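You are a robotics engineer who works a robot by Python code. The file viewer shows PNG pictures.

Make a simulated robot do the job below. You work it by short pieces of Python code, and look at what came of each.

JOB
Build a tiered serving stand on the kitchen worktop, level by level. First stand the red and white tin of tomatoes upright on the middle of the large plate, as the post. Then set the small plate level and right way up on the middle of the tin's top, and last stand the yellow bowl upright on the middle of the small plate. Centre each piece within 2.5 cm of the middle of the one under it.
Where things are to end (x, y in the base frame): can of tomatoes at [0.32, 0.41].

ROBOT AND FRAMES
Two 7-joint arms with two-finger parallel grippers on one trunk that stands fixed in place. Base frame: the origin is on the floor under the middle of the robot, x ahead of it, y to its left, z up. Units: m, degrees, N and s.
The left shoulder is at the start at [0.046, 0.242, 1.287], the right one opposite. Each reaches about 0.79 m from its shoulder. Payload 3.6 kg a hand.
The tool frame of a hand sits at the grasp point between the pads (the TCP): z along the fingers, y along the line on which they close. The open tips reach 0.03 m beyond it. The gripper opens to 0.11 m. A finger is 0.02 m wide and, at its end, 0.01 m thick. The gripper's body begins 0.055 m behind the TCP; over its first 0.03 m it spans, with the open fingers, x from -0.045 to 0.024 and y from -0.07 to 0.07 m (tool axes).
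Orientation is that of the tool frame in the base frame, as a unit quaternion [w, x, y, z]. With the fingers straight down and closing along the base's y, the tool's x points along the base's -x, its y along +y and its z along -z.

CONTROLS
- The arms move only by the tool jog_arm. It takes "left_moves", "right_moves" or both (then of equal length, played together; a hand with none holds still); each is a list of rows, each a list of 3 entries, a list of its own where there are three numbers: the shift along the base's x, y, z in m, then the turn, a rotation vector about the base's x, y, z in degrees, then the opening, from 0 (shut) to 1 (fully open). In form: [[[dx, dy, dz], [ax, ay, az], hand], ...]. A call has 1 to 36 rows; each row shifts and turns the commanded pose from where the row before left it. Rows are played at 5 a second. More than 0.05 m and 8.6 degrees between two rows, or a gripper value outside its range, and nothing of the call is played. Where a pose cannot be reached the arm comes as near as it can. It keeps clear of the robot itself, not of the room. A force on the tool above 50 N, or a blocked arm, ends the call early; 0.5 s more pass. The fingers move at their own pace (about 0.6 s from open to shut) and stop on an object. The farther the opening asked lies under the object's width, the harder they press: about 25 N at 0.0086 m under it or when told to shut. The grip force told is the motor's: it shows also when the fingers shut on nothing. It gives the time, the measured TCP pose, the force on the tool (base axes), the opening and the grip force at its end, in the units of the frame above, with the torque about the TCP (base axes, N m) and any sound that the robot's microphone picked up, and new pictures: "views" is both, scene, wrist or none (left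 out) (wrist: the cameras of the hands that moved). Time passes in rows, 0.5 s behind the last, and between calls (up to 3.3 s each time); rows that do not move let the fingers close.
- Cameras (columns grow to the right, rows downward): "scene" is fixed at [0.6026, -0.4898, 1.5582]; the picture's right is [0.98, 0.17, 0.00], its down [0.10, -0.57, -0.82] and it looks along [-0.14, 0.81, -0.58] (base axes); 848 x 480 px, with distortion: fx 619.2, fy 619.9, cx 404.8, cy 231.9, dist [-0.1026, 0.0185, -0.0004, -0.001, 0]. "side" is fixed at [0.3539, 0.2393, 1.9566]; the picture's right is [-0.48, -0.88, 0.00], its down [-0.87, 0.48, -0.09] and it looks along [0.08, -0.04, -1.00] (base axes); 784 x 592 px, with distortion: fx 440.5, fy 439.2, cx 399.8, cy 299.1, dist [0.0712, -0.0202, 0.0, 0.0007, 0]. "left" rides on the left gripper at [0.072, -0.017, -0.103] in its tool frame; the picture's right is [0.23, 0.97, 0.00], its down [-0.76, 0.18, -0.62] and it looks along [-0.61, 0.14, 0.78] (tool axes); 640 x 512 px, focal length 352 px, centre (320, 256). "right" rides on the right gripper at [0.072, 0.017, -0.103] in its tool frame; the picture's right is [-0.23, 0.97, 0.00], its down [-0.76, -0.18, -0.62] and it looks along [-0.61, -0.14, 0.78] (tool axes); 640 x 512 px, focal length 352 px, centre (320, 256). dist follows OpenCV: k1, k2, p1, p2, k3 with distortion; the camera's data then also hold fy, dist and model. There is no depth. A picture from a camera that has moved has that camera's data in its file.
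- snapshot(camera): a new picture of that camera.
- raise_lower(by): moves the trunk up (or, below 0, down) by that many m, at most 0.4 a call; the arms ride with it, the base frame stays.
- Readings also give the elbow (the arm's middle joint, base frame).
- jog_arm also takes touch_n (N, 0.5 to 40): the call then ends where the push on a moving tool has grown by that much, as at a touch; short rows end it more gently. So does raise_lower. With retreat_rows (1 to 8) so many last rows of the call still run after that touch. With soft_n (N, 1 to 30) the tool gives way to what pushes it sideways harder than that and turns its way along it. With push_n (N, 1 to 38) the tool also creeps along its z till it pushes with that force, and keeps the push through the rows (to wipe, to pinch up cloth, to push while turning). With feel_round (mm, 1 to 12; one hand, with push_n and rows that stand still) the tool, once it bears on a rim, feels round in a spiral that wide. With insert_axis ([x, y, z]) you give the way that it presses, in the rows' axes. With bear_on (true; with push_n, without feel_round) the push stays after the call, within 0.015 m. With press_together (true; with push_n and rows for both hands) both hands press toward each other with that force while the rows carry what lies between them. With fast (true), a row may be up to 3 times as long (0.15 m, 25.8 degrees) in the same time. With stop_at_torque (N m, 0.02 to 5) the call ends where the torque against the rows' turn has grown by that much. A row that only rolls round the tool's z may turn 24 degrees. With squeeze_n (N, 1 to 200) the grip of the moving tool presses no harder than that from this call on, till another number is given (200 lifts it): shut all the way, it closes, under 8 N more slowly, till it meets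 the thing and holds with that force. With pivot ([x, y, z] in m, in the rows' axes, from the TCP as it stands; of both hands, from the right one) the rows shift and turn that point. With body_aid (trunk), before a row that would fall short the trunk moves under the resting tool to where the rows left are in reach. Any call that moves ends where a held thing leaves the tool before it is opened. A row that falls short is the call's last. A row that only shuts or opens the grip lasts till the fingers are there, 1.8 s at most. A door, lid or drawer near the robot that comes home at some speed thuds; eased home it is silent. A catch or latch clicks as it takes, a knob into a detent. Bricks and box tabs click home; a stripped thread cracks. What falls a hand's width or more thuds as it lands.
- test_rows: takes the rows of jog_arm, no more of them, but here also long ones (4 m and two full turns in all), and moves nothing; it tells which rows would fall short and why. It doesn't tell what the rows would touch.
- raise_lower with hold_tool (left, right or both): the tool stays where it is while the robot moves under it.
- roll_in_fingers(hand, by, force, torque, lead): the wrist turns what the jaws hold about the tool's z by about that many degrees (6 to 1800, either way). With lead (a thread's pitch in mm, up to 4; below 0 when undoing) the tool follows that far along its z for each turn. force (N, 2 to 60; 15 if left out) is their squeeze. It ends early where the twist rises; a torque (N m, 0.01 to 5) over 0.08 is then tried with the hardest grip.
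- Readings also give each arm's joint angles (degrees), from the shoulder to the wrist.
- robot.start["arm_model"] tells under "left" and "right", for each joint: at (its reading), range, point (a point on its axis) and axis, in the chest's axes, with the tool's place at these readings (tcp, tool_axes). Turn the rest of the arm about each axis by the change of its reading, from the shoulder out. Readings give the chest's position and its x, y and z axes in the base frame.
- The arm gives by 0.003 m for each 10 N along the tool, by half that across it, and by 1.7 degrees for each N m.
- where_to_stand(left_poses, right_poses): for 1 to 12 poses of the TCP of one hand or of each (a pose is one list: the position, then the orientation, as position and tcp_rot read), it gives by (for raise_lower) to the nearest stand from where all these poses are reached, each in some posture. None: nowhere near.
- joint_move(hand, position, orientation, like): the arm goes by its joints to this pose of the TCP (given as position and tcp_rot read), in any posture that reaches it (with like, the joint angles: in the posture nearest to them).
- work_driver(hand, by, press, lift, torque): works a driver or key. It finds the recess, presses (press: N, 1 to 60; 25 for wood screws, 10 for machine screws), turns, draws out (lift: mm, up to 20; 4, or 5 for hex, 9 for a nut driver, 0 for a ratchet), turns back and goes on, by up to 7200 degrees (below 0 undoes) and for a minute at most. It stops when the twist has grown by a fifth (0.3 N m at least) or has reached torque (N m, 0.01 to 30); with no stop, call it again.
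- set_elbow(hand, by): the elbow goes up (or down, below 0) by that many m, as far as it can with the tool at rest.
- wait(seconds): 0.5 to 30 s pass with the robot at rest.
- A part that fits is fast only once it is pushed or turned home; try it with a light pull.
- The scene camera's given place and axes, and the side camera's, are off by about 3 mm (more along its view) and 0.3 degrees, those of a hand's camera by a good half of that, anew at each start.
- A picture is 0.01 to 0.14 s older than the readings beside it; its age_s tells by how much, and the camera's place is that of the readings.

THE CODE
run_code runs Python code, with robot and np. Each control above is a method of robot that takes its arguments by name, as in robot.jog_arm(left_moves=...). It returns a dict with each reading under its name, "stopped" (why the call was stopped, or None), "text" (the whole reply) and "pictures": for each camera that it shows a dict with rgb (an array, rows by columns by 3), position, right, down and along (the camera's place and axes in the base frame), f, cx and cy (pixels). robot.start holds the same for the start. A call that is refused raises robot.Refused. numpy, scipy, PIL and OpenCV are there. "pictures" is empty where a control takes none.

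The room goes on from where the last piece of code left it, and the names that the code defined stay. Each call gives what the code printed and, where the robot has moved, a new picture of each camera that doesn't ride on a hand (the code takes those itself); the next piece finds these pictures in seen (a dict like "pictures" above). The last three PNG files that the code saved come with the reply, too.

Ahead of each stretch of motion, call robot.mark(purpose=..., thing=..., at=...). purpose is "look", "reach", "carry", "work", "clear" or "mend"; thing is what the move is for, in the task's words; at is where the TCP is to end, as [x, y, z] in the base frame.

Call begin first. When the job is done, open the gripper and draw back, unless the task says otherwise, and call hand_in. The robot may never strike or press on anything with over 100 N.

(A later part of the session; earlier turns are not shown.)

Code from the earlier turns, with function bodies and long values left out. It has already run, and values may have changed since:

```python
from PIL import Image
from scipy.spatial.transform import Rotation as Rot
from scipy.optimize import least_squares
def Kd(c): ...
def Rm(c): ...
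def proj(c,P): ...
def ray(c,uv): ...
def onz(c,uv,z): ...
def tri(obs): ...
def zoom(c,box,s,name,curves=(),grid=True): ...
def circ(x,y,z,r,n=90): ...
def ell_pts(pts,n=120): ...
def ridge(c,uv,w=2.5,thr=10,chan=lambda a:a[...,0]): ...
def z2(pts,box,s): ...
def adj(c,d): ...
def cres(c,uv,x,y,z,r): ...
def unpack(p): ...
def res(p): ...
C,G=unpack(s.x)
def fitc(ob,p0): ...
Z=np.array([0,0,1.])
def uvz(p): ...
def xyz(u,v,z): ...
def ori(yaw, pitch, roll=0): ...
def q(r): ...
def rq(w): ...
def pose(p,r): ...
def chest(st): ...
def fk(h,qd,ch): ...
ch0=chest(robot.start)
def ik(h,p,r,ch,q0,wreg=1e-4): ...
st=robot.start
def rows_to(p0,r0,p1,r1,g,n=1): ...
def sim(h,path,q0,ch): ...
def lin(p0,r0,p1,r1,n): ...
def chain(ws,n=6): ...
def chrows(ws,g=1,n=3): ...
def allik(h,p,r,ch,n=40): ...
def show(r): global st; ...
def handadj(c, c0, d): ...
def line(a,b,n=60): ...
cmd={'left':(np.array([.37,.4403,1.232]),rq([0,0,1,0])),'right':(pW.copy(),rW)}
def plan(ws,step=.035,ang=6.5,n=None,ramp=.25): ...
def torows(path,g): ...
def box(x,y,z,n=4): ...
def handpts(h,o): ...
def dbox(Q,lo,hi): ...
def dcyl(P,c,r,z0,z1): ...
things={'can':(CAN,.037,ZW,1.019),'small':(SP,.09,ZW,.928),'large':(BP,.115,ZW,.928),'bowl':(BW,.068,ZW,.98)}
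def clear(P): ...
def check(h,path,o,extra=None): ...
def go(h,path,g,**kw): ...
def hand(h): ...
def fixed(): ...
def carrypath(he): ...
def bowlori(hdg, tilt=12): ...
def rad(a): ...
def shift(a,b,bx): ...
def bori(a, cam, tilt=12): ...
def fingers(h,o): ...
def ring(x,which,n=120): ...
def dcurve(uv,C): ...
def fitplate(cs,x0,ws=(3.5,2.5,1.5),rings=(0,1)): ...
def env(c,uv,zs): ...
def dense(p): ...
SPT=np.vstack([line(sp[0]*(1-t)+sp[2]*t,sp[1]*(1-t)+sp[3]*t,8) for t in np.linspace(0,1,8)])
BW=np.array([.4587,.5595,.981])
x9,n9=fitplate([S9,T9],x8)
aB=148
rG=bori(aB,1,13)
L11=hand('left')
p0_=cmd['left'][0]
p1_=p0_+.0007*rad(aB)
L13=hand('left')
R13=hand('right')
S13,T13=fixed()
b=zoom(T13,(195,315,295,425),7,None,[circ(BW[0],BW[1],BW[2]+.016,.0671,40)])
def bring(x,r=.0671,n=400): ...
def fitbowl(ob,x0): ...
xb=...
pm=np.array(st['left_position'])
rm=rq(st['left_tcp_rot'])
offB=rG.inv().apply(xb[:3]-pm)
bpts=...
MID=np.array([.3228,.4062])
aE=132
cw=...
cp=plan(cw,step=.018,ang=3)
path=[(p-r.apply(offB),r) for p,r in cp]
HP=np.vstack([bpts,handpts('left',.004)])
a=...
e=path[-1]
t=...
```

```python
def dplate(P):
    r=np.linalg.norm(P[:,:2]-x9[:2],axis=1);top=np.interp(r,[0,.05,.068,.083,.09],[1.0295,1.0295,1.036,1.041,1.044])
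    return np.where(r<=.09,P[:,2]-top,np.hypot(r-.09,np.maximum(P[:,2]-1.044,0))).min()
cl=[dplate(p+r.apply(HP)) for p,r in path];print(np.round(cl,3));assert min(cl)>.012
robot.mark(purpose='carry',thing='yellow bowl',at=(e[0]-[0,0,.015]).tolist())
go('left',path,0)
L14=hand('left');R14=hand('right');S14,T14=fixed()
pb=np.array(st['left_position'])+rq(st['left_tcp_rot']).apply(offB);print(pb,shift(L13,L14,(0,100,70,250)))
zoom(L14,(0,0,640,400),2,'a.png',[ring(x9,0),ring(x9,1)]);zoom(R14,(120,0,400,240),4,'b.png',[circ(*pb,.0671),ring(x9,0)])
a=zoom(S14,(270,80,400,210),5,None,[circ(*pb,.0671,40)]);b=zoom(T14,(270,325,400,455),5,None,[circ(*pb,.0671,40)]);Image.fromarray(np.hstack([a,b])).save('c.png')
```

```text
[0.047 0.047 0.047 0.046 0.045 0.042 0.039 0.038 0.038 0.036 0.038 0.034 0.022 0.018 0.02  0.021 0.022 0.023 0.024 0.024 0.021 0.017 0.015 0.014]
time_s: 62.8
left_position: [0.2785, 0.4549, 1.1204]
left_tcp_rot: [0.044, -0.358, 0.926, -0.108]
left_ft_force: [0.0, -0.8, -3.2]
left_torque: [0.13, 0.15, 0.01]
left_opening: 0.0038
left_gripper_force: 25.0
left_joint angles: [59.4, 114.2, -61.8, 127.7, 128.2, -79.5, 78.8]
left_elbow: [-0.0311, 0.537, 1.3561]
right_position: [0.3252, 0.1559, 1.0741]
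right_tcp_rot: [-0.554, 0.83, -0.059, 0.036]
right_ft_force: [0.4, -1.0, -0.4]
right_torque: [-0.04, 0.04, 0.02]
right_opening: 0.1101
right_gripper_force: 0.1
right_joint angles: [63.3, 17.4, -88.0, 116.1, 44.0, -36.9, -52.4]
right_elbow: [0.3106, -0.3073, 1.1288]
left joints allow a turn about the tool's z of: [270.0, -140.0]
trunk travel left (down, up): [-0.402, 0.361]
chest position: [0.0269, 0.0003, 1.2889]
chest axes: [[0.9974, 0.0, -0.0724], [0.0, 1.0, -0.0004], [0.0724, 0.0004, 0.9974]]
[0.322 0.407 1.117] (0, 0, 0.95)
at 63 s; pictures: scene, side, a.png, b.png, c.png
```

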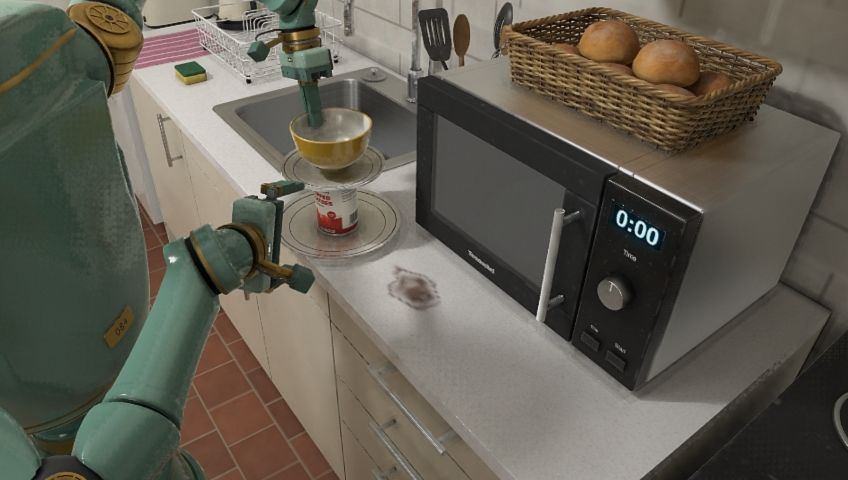

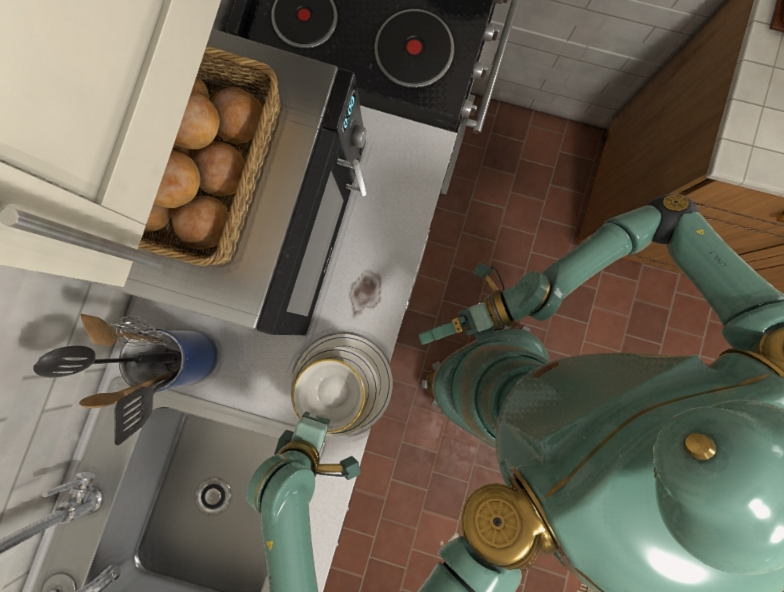

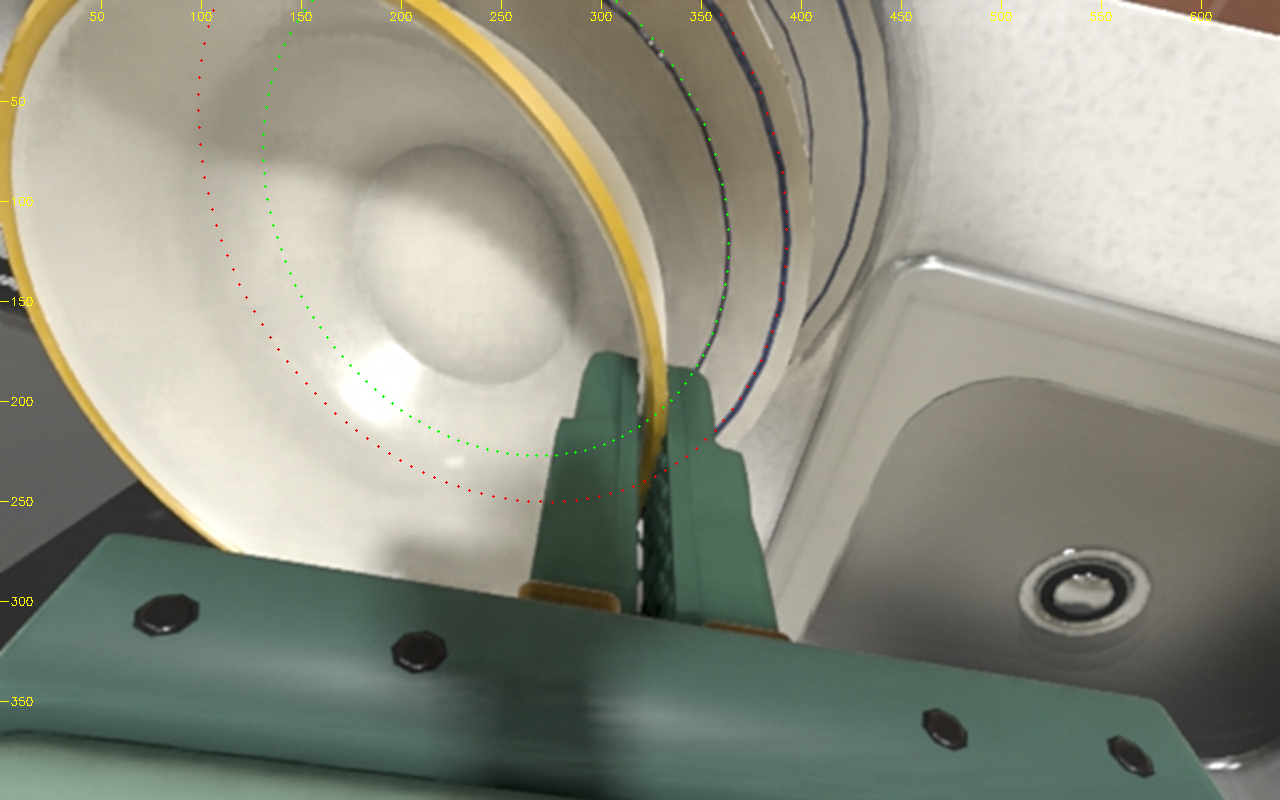

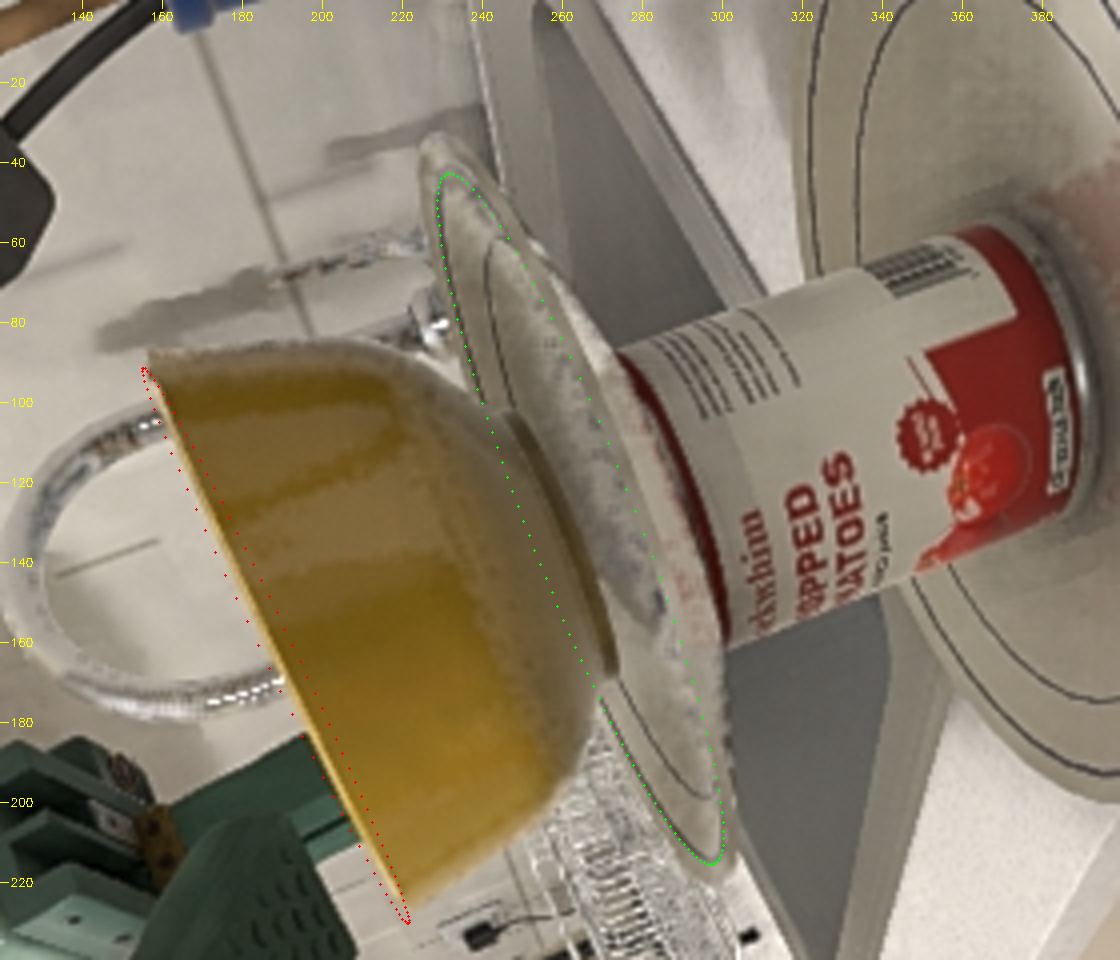

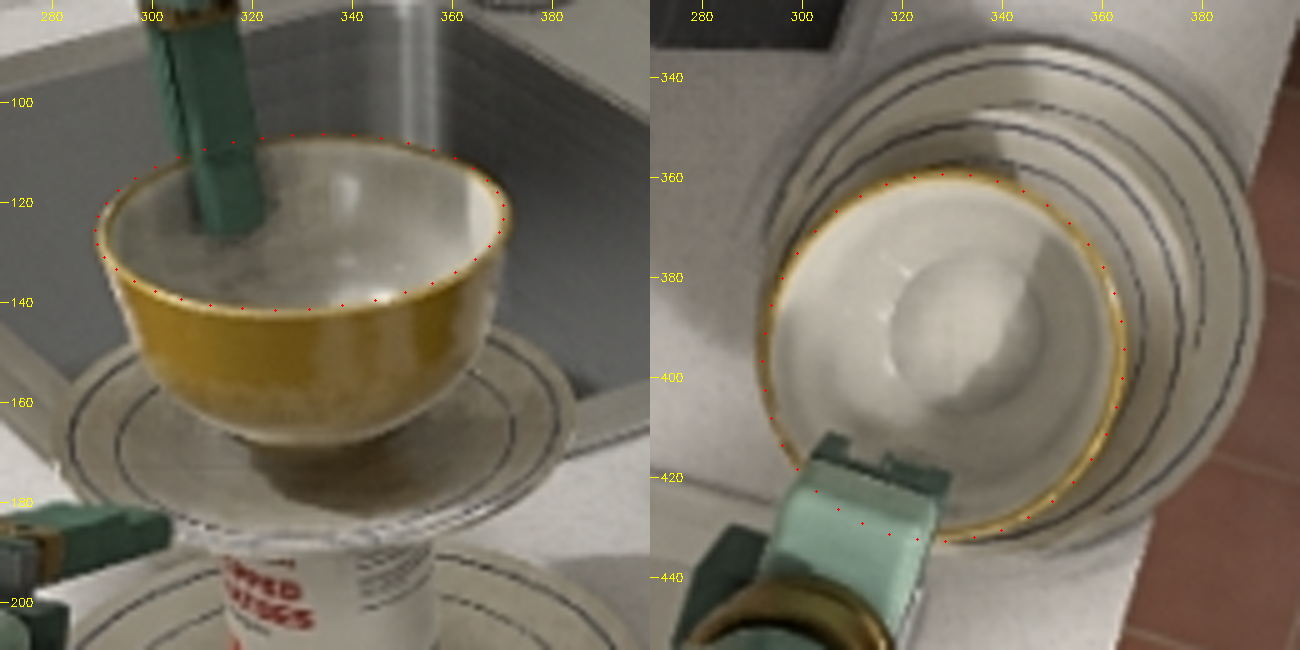

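```python
p0_,r0_=cmd['left']
path=[(p0_+d,r0_) for d in np.array([[0,0,0],[-.0003,0,-.004],[-.0006,0,-.008]]+[[-.0006,0,-z] for z in np.arange(.0095,.0225,.0015)])]
go('left',path,0,touch_n=2.2)
L15=hand('left');R15=hand('right');S15,T15=fixed()
pb=np.array(st['left_position'])+rq(st['left_tcp_rot']).apply(offB);print(pb,shift(L13,L15,(0,100,70,250)))
zoom(R15,(120,0,400,240),4,'b.png',[circ(*pb,.0671),ring(x9,0)])
```

```text
time_s: 65.1
left_position: [0.278, 0.4551, 1.1054]
left_tcp_rot: [0.044, -0.359, 0.926, -0.109]
left_ft_force: [-0.2, -0.1, -1.6]
left_torque: [0.04, 0.06, 0.01]
left_opening: 0.0038
left_gripper_force: 25.2
left_joint angles: [61.4, 113.2, -66.4, 127.9, 124.9, -77.4, 78.5]
left_elbow: [-0.0318, 0.5402, 1.3518]
right_position: [0.3252, 0.1558, 1.0741]
right_tcp_rot: [-0.554, 0.83, -0.059, 0.036]
right_ft_force: [0.2, 0.1, -0.1]
right_torque: [0.02, -0.01, -0.03]
right_opening: 0.1101
right_gripper_force: 0.1
right_joint angles: [63.1, 17.4, -88.1, 115.9, 43.8, -36.6, -52.6]
right_elbow: [0.3099, -0.3069, 1.1303]
left joints allow a turn about the tool's z of: [260.0, -150.0]
trunk travel left (down, up): [-0.403, 0.36]
chest position: [0.026, -0.0003, 1.2904]
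chest axes: [[0.9975, 0.0, -0.0713], [0.0, 1.0, -0.0003], [0.0713, 0.0003, 0.9975]]
stopped in row 9 (left hand): the force on the tool changed by as much as was asked; the commanded pose now lies on the row's line, as far along as the tool got
[0.322 0.407 1.102] (0, 1, 0.94)
at 65 s; pictures: scene, side, b.png
```

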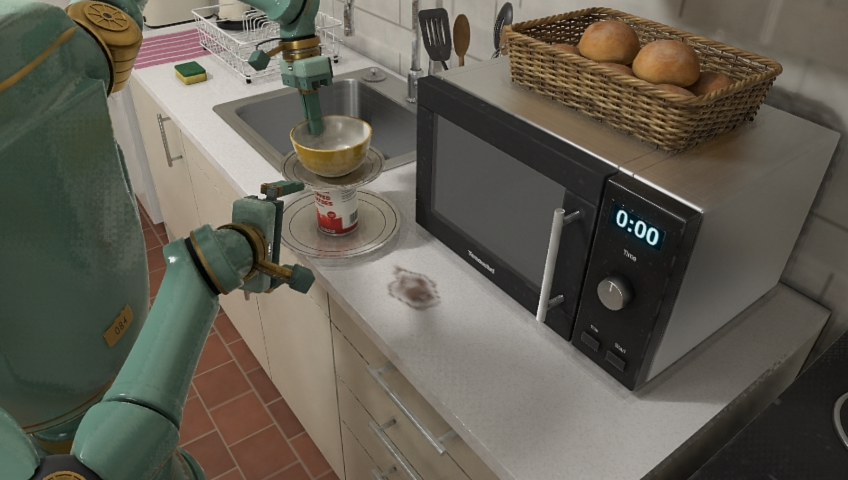

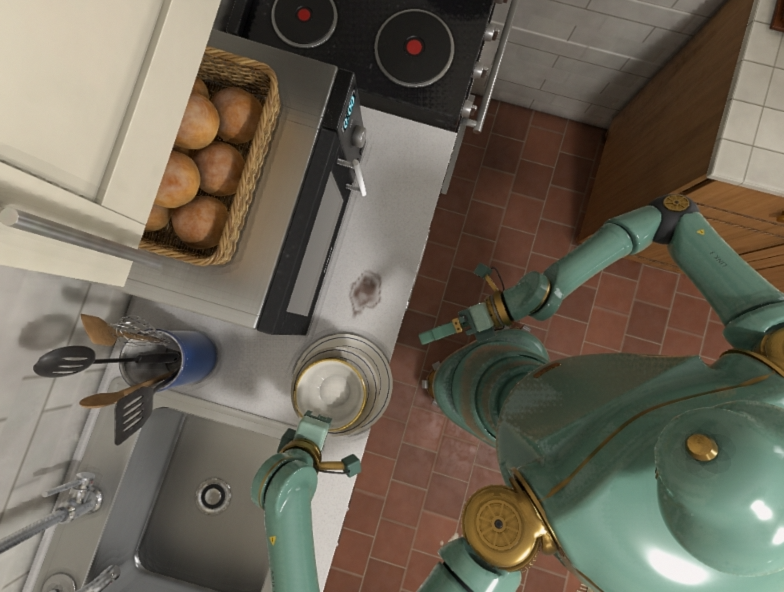

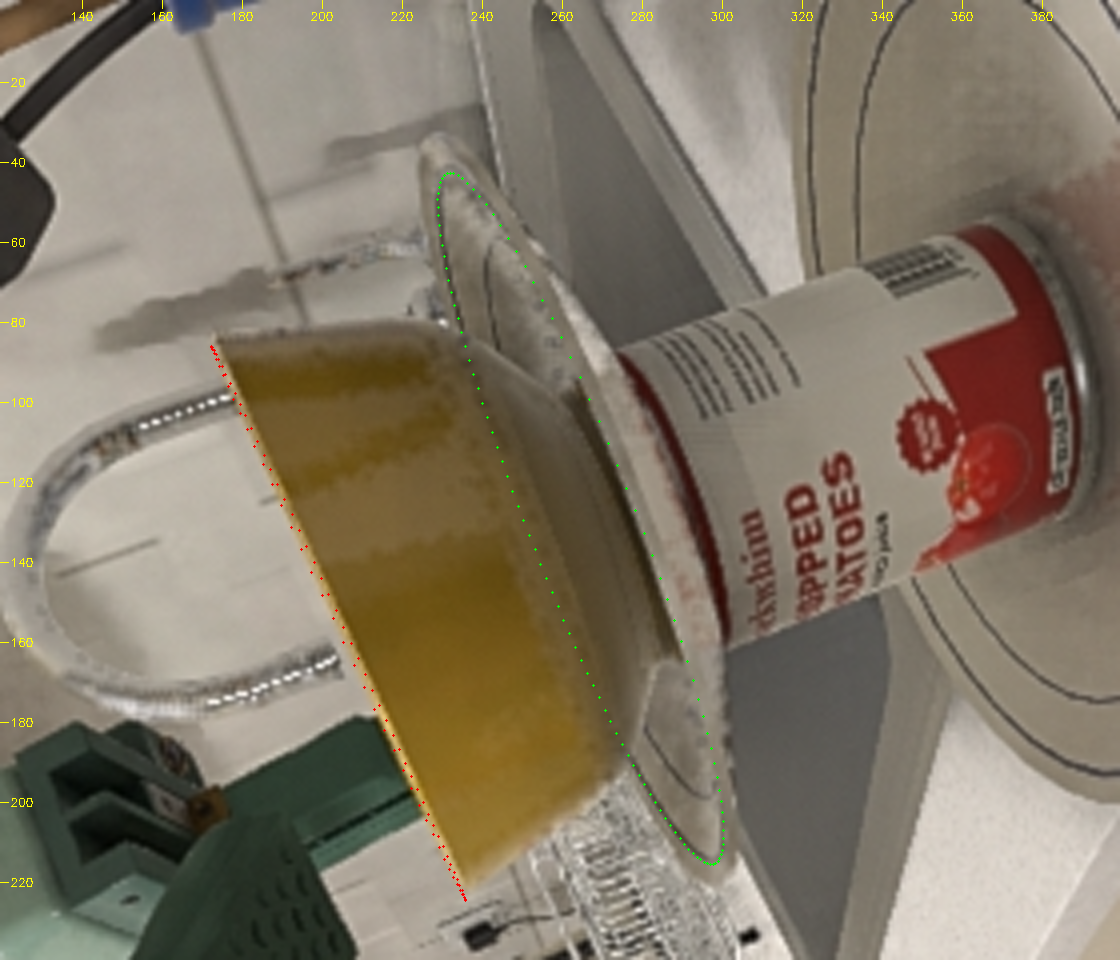

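```python
p0_,r0_=cmd['left'];azb=r0_.apply([0,0,1])
pE=np.array([.27,.55,1.215]);rE=bori(aE,1,8)
ret=plan([(p0_,r0_),(p0_-.055*azb,r0_),(pE,rE)],step=.026)
path=[ret[0]]*3+ret[1:];gs=[.15,.3]+[.3,.3,.3,.35,.55,.8]+[1]*(len(ret)-7)
print(len(path),len(gs),[(p-p0_).round(3).tolist() for p,r in ret])
t=robot.test_rows(left_moves=torows(path,gs))['text'];print(t);assert t.startswith('every')
robot.mark(purpose='clear',thing='yellow bowl',at=pE.tolist())
go('left',path,gs)
R16=hand('right');S16,T16=fixed()
x16,n16=fitplate([S16,T16],x9,ws=(2,1.5))
pb=np.array([.3235,.4062,1.101])
zoom(R16,(120,0,460,240),3,'a.png',[circ(*pb,.0671),ring(x9,0),circ(*G['bo'])])
a=zoom(S16,(260,100,410,270),5,None,[circ(*pb,.0671,40),circ(*G['bo'],40)]);b=zoom(T16,(270,300,410,470),5,None,[circ(*pb,.0671,40),circ(*G['bo'],40)]);Image.fromarray(np.hstack([a,b])).save('c.png')
```

```text
12 11 [[0.0, 0.0, 0.0], [-0.001, 0.0, 0.005], [-0.004, 0.001, 0.021], [-0.008, 0.006, 0.044], [-0.009, 0.016, 0.065], [-0.009, 0.032, 0.082], [-0.009, 0.053, 0.095], [-0.008, 0.074, 0.104], [-0.008, 0.09, 0.108], [-0.008, 0.095, 0.11]]
every row is in reach
time_s: 67.9
left_position: [0.2716, 0.549, 1.2148]
left_tcp_rot: [0.021, -0.356, 0.932, -0.065]
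left_ft_force: [0.4, 0.2, -0.3]
left_torque: [0.0, 0.0, 0.03]
left_opening: 0.11
left_gripper_force: 0.0
left_joint angles: [55.0, 115.5, -45.5, 107.0, 147.8, -107.3, 74.4]
left_elbow: [-0.0335, 0.5303, 1.3791]
right_position: [0.3252, 0.1556, 1.0739]
right_tcp_rot: [-0.554, 0.83, -0.059, 0.036]
right_ft_force: [0.4, 0.1, 0.2]
right_torque: [-0.02, 0.01, -0.02]
right_opening: 0.1101
right_gripper_force: 0.0
right_joint angles: [62.9, 17.5, -88.2, 115.7, 43.7, -36.4, -52.8]
right_elbow: [0.3041, -0.3059, 1.1331]
left joints allow a turn about the tool's z of: [280.0, -130.0]
trunk travel left (down, up): [-0.403, 0.36]
chest position: [0.0255, 0.0008, 1.2912]
chest axes: [[0.9975, 0.0, -0.0703], [0.0, 1.0, -0.0001], [0.0703, 0.0001, 0.9975]]
centre [0.3223, 0.4064, 1.0409] tilt 0.05 normal [0.0004, -0.0008, 1.0] [52, 21, 58, 27] 0.19
at 68 s; pictures: scene, side, a.png, c.png
```

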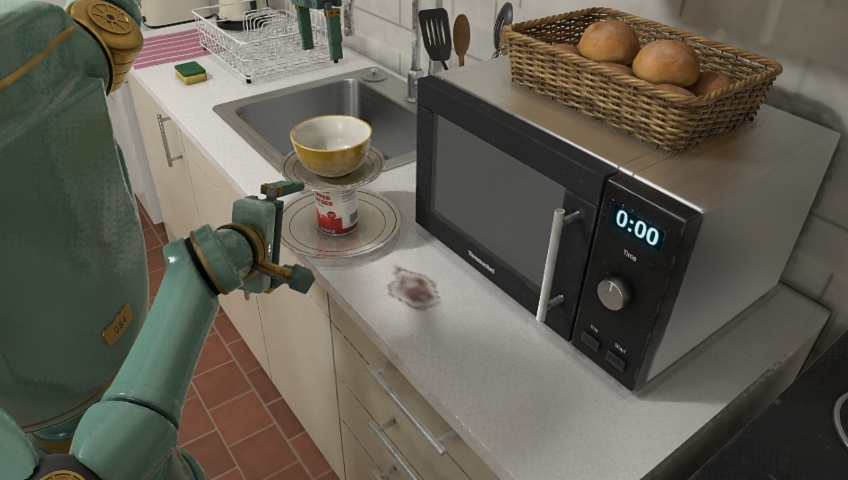

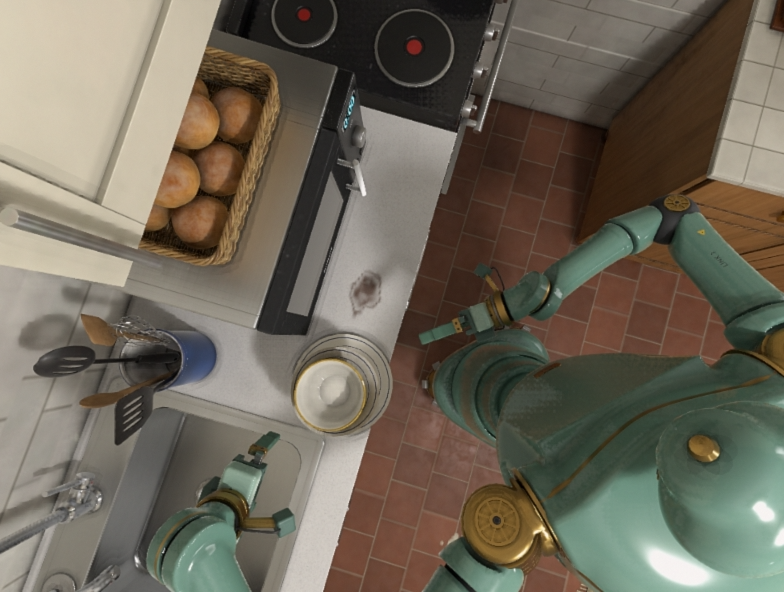

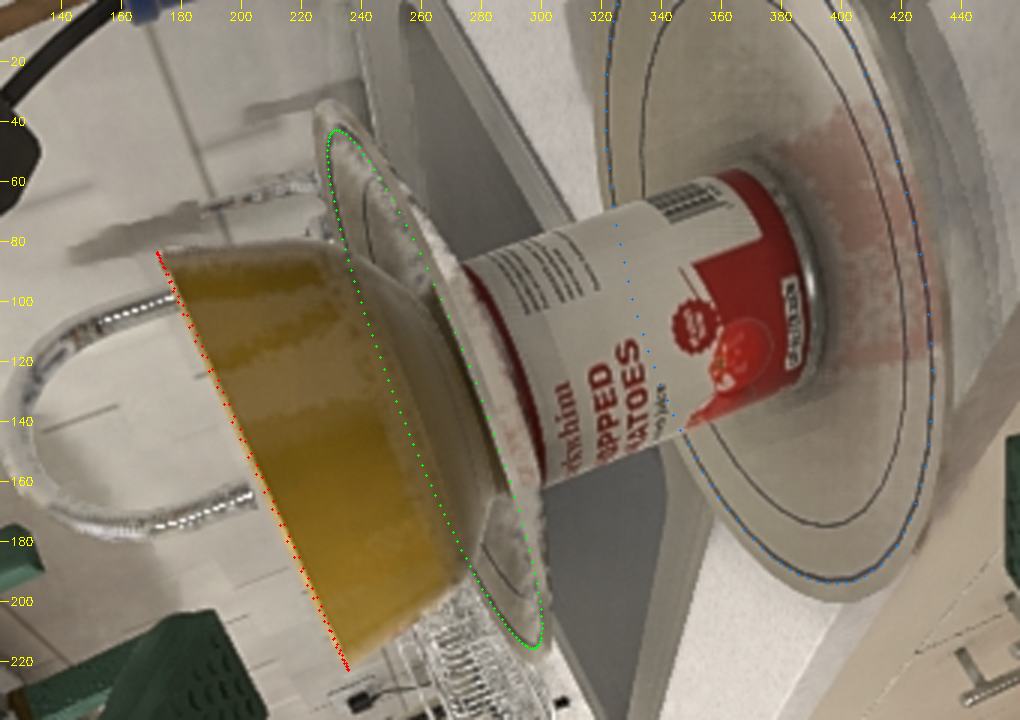

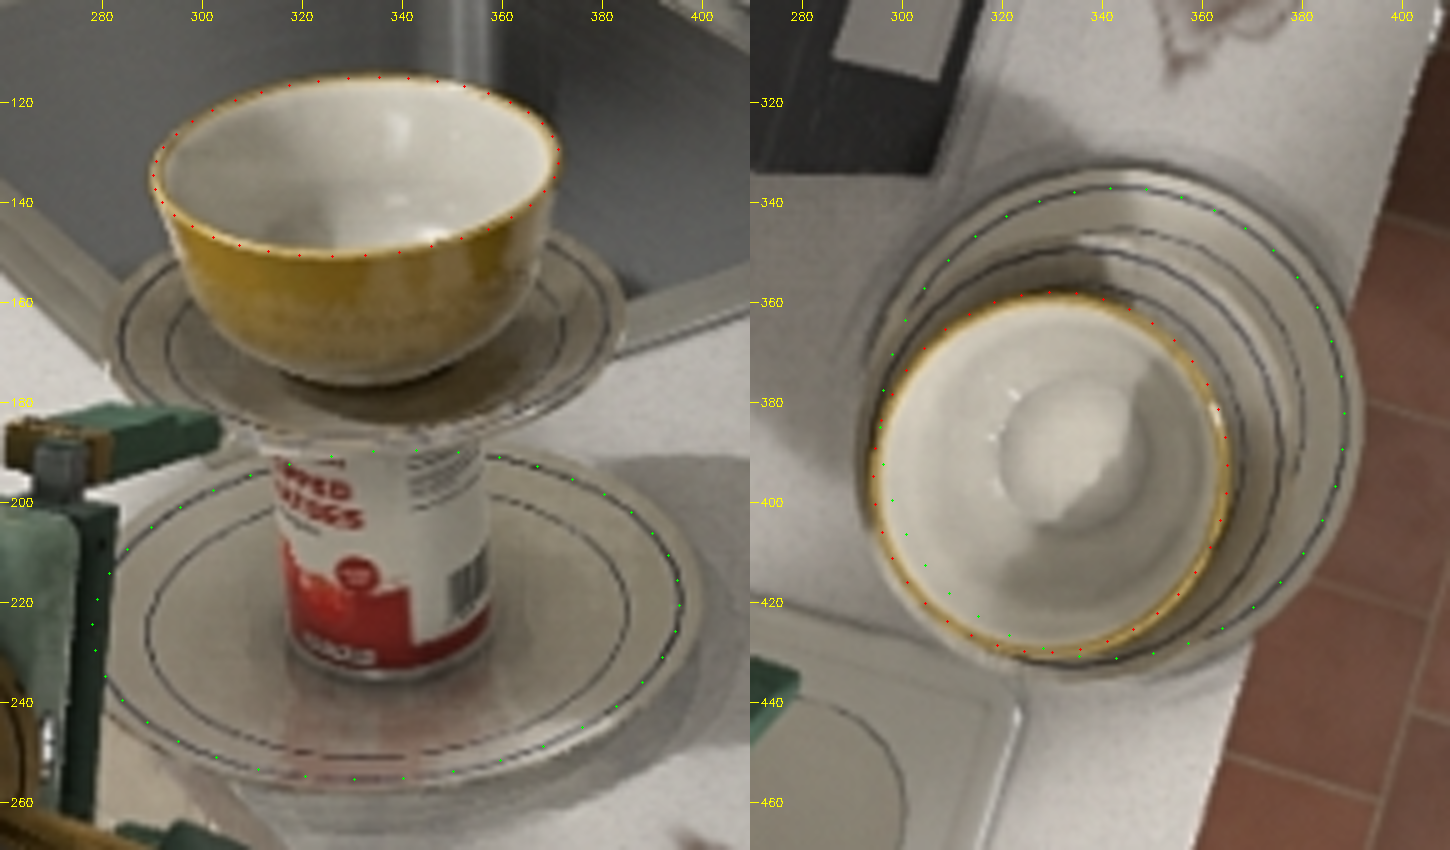

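Request:
hand_in()

```text
Handed in.
```

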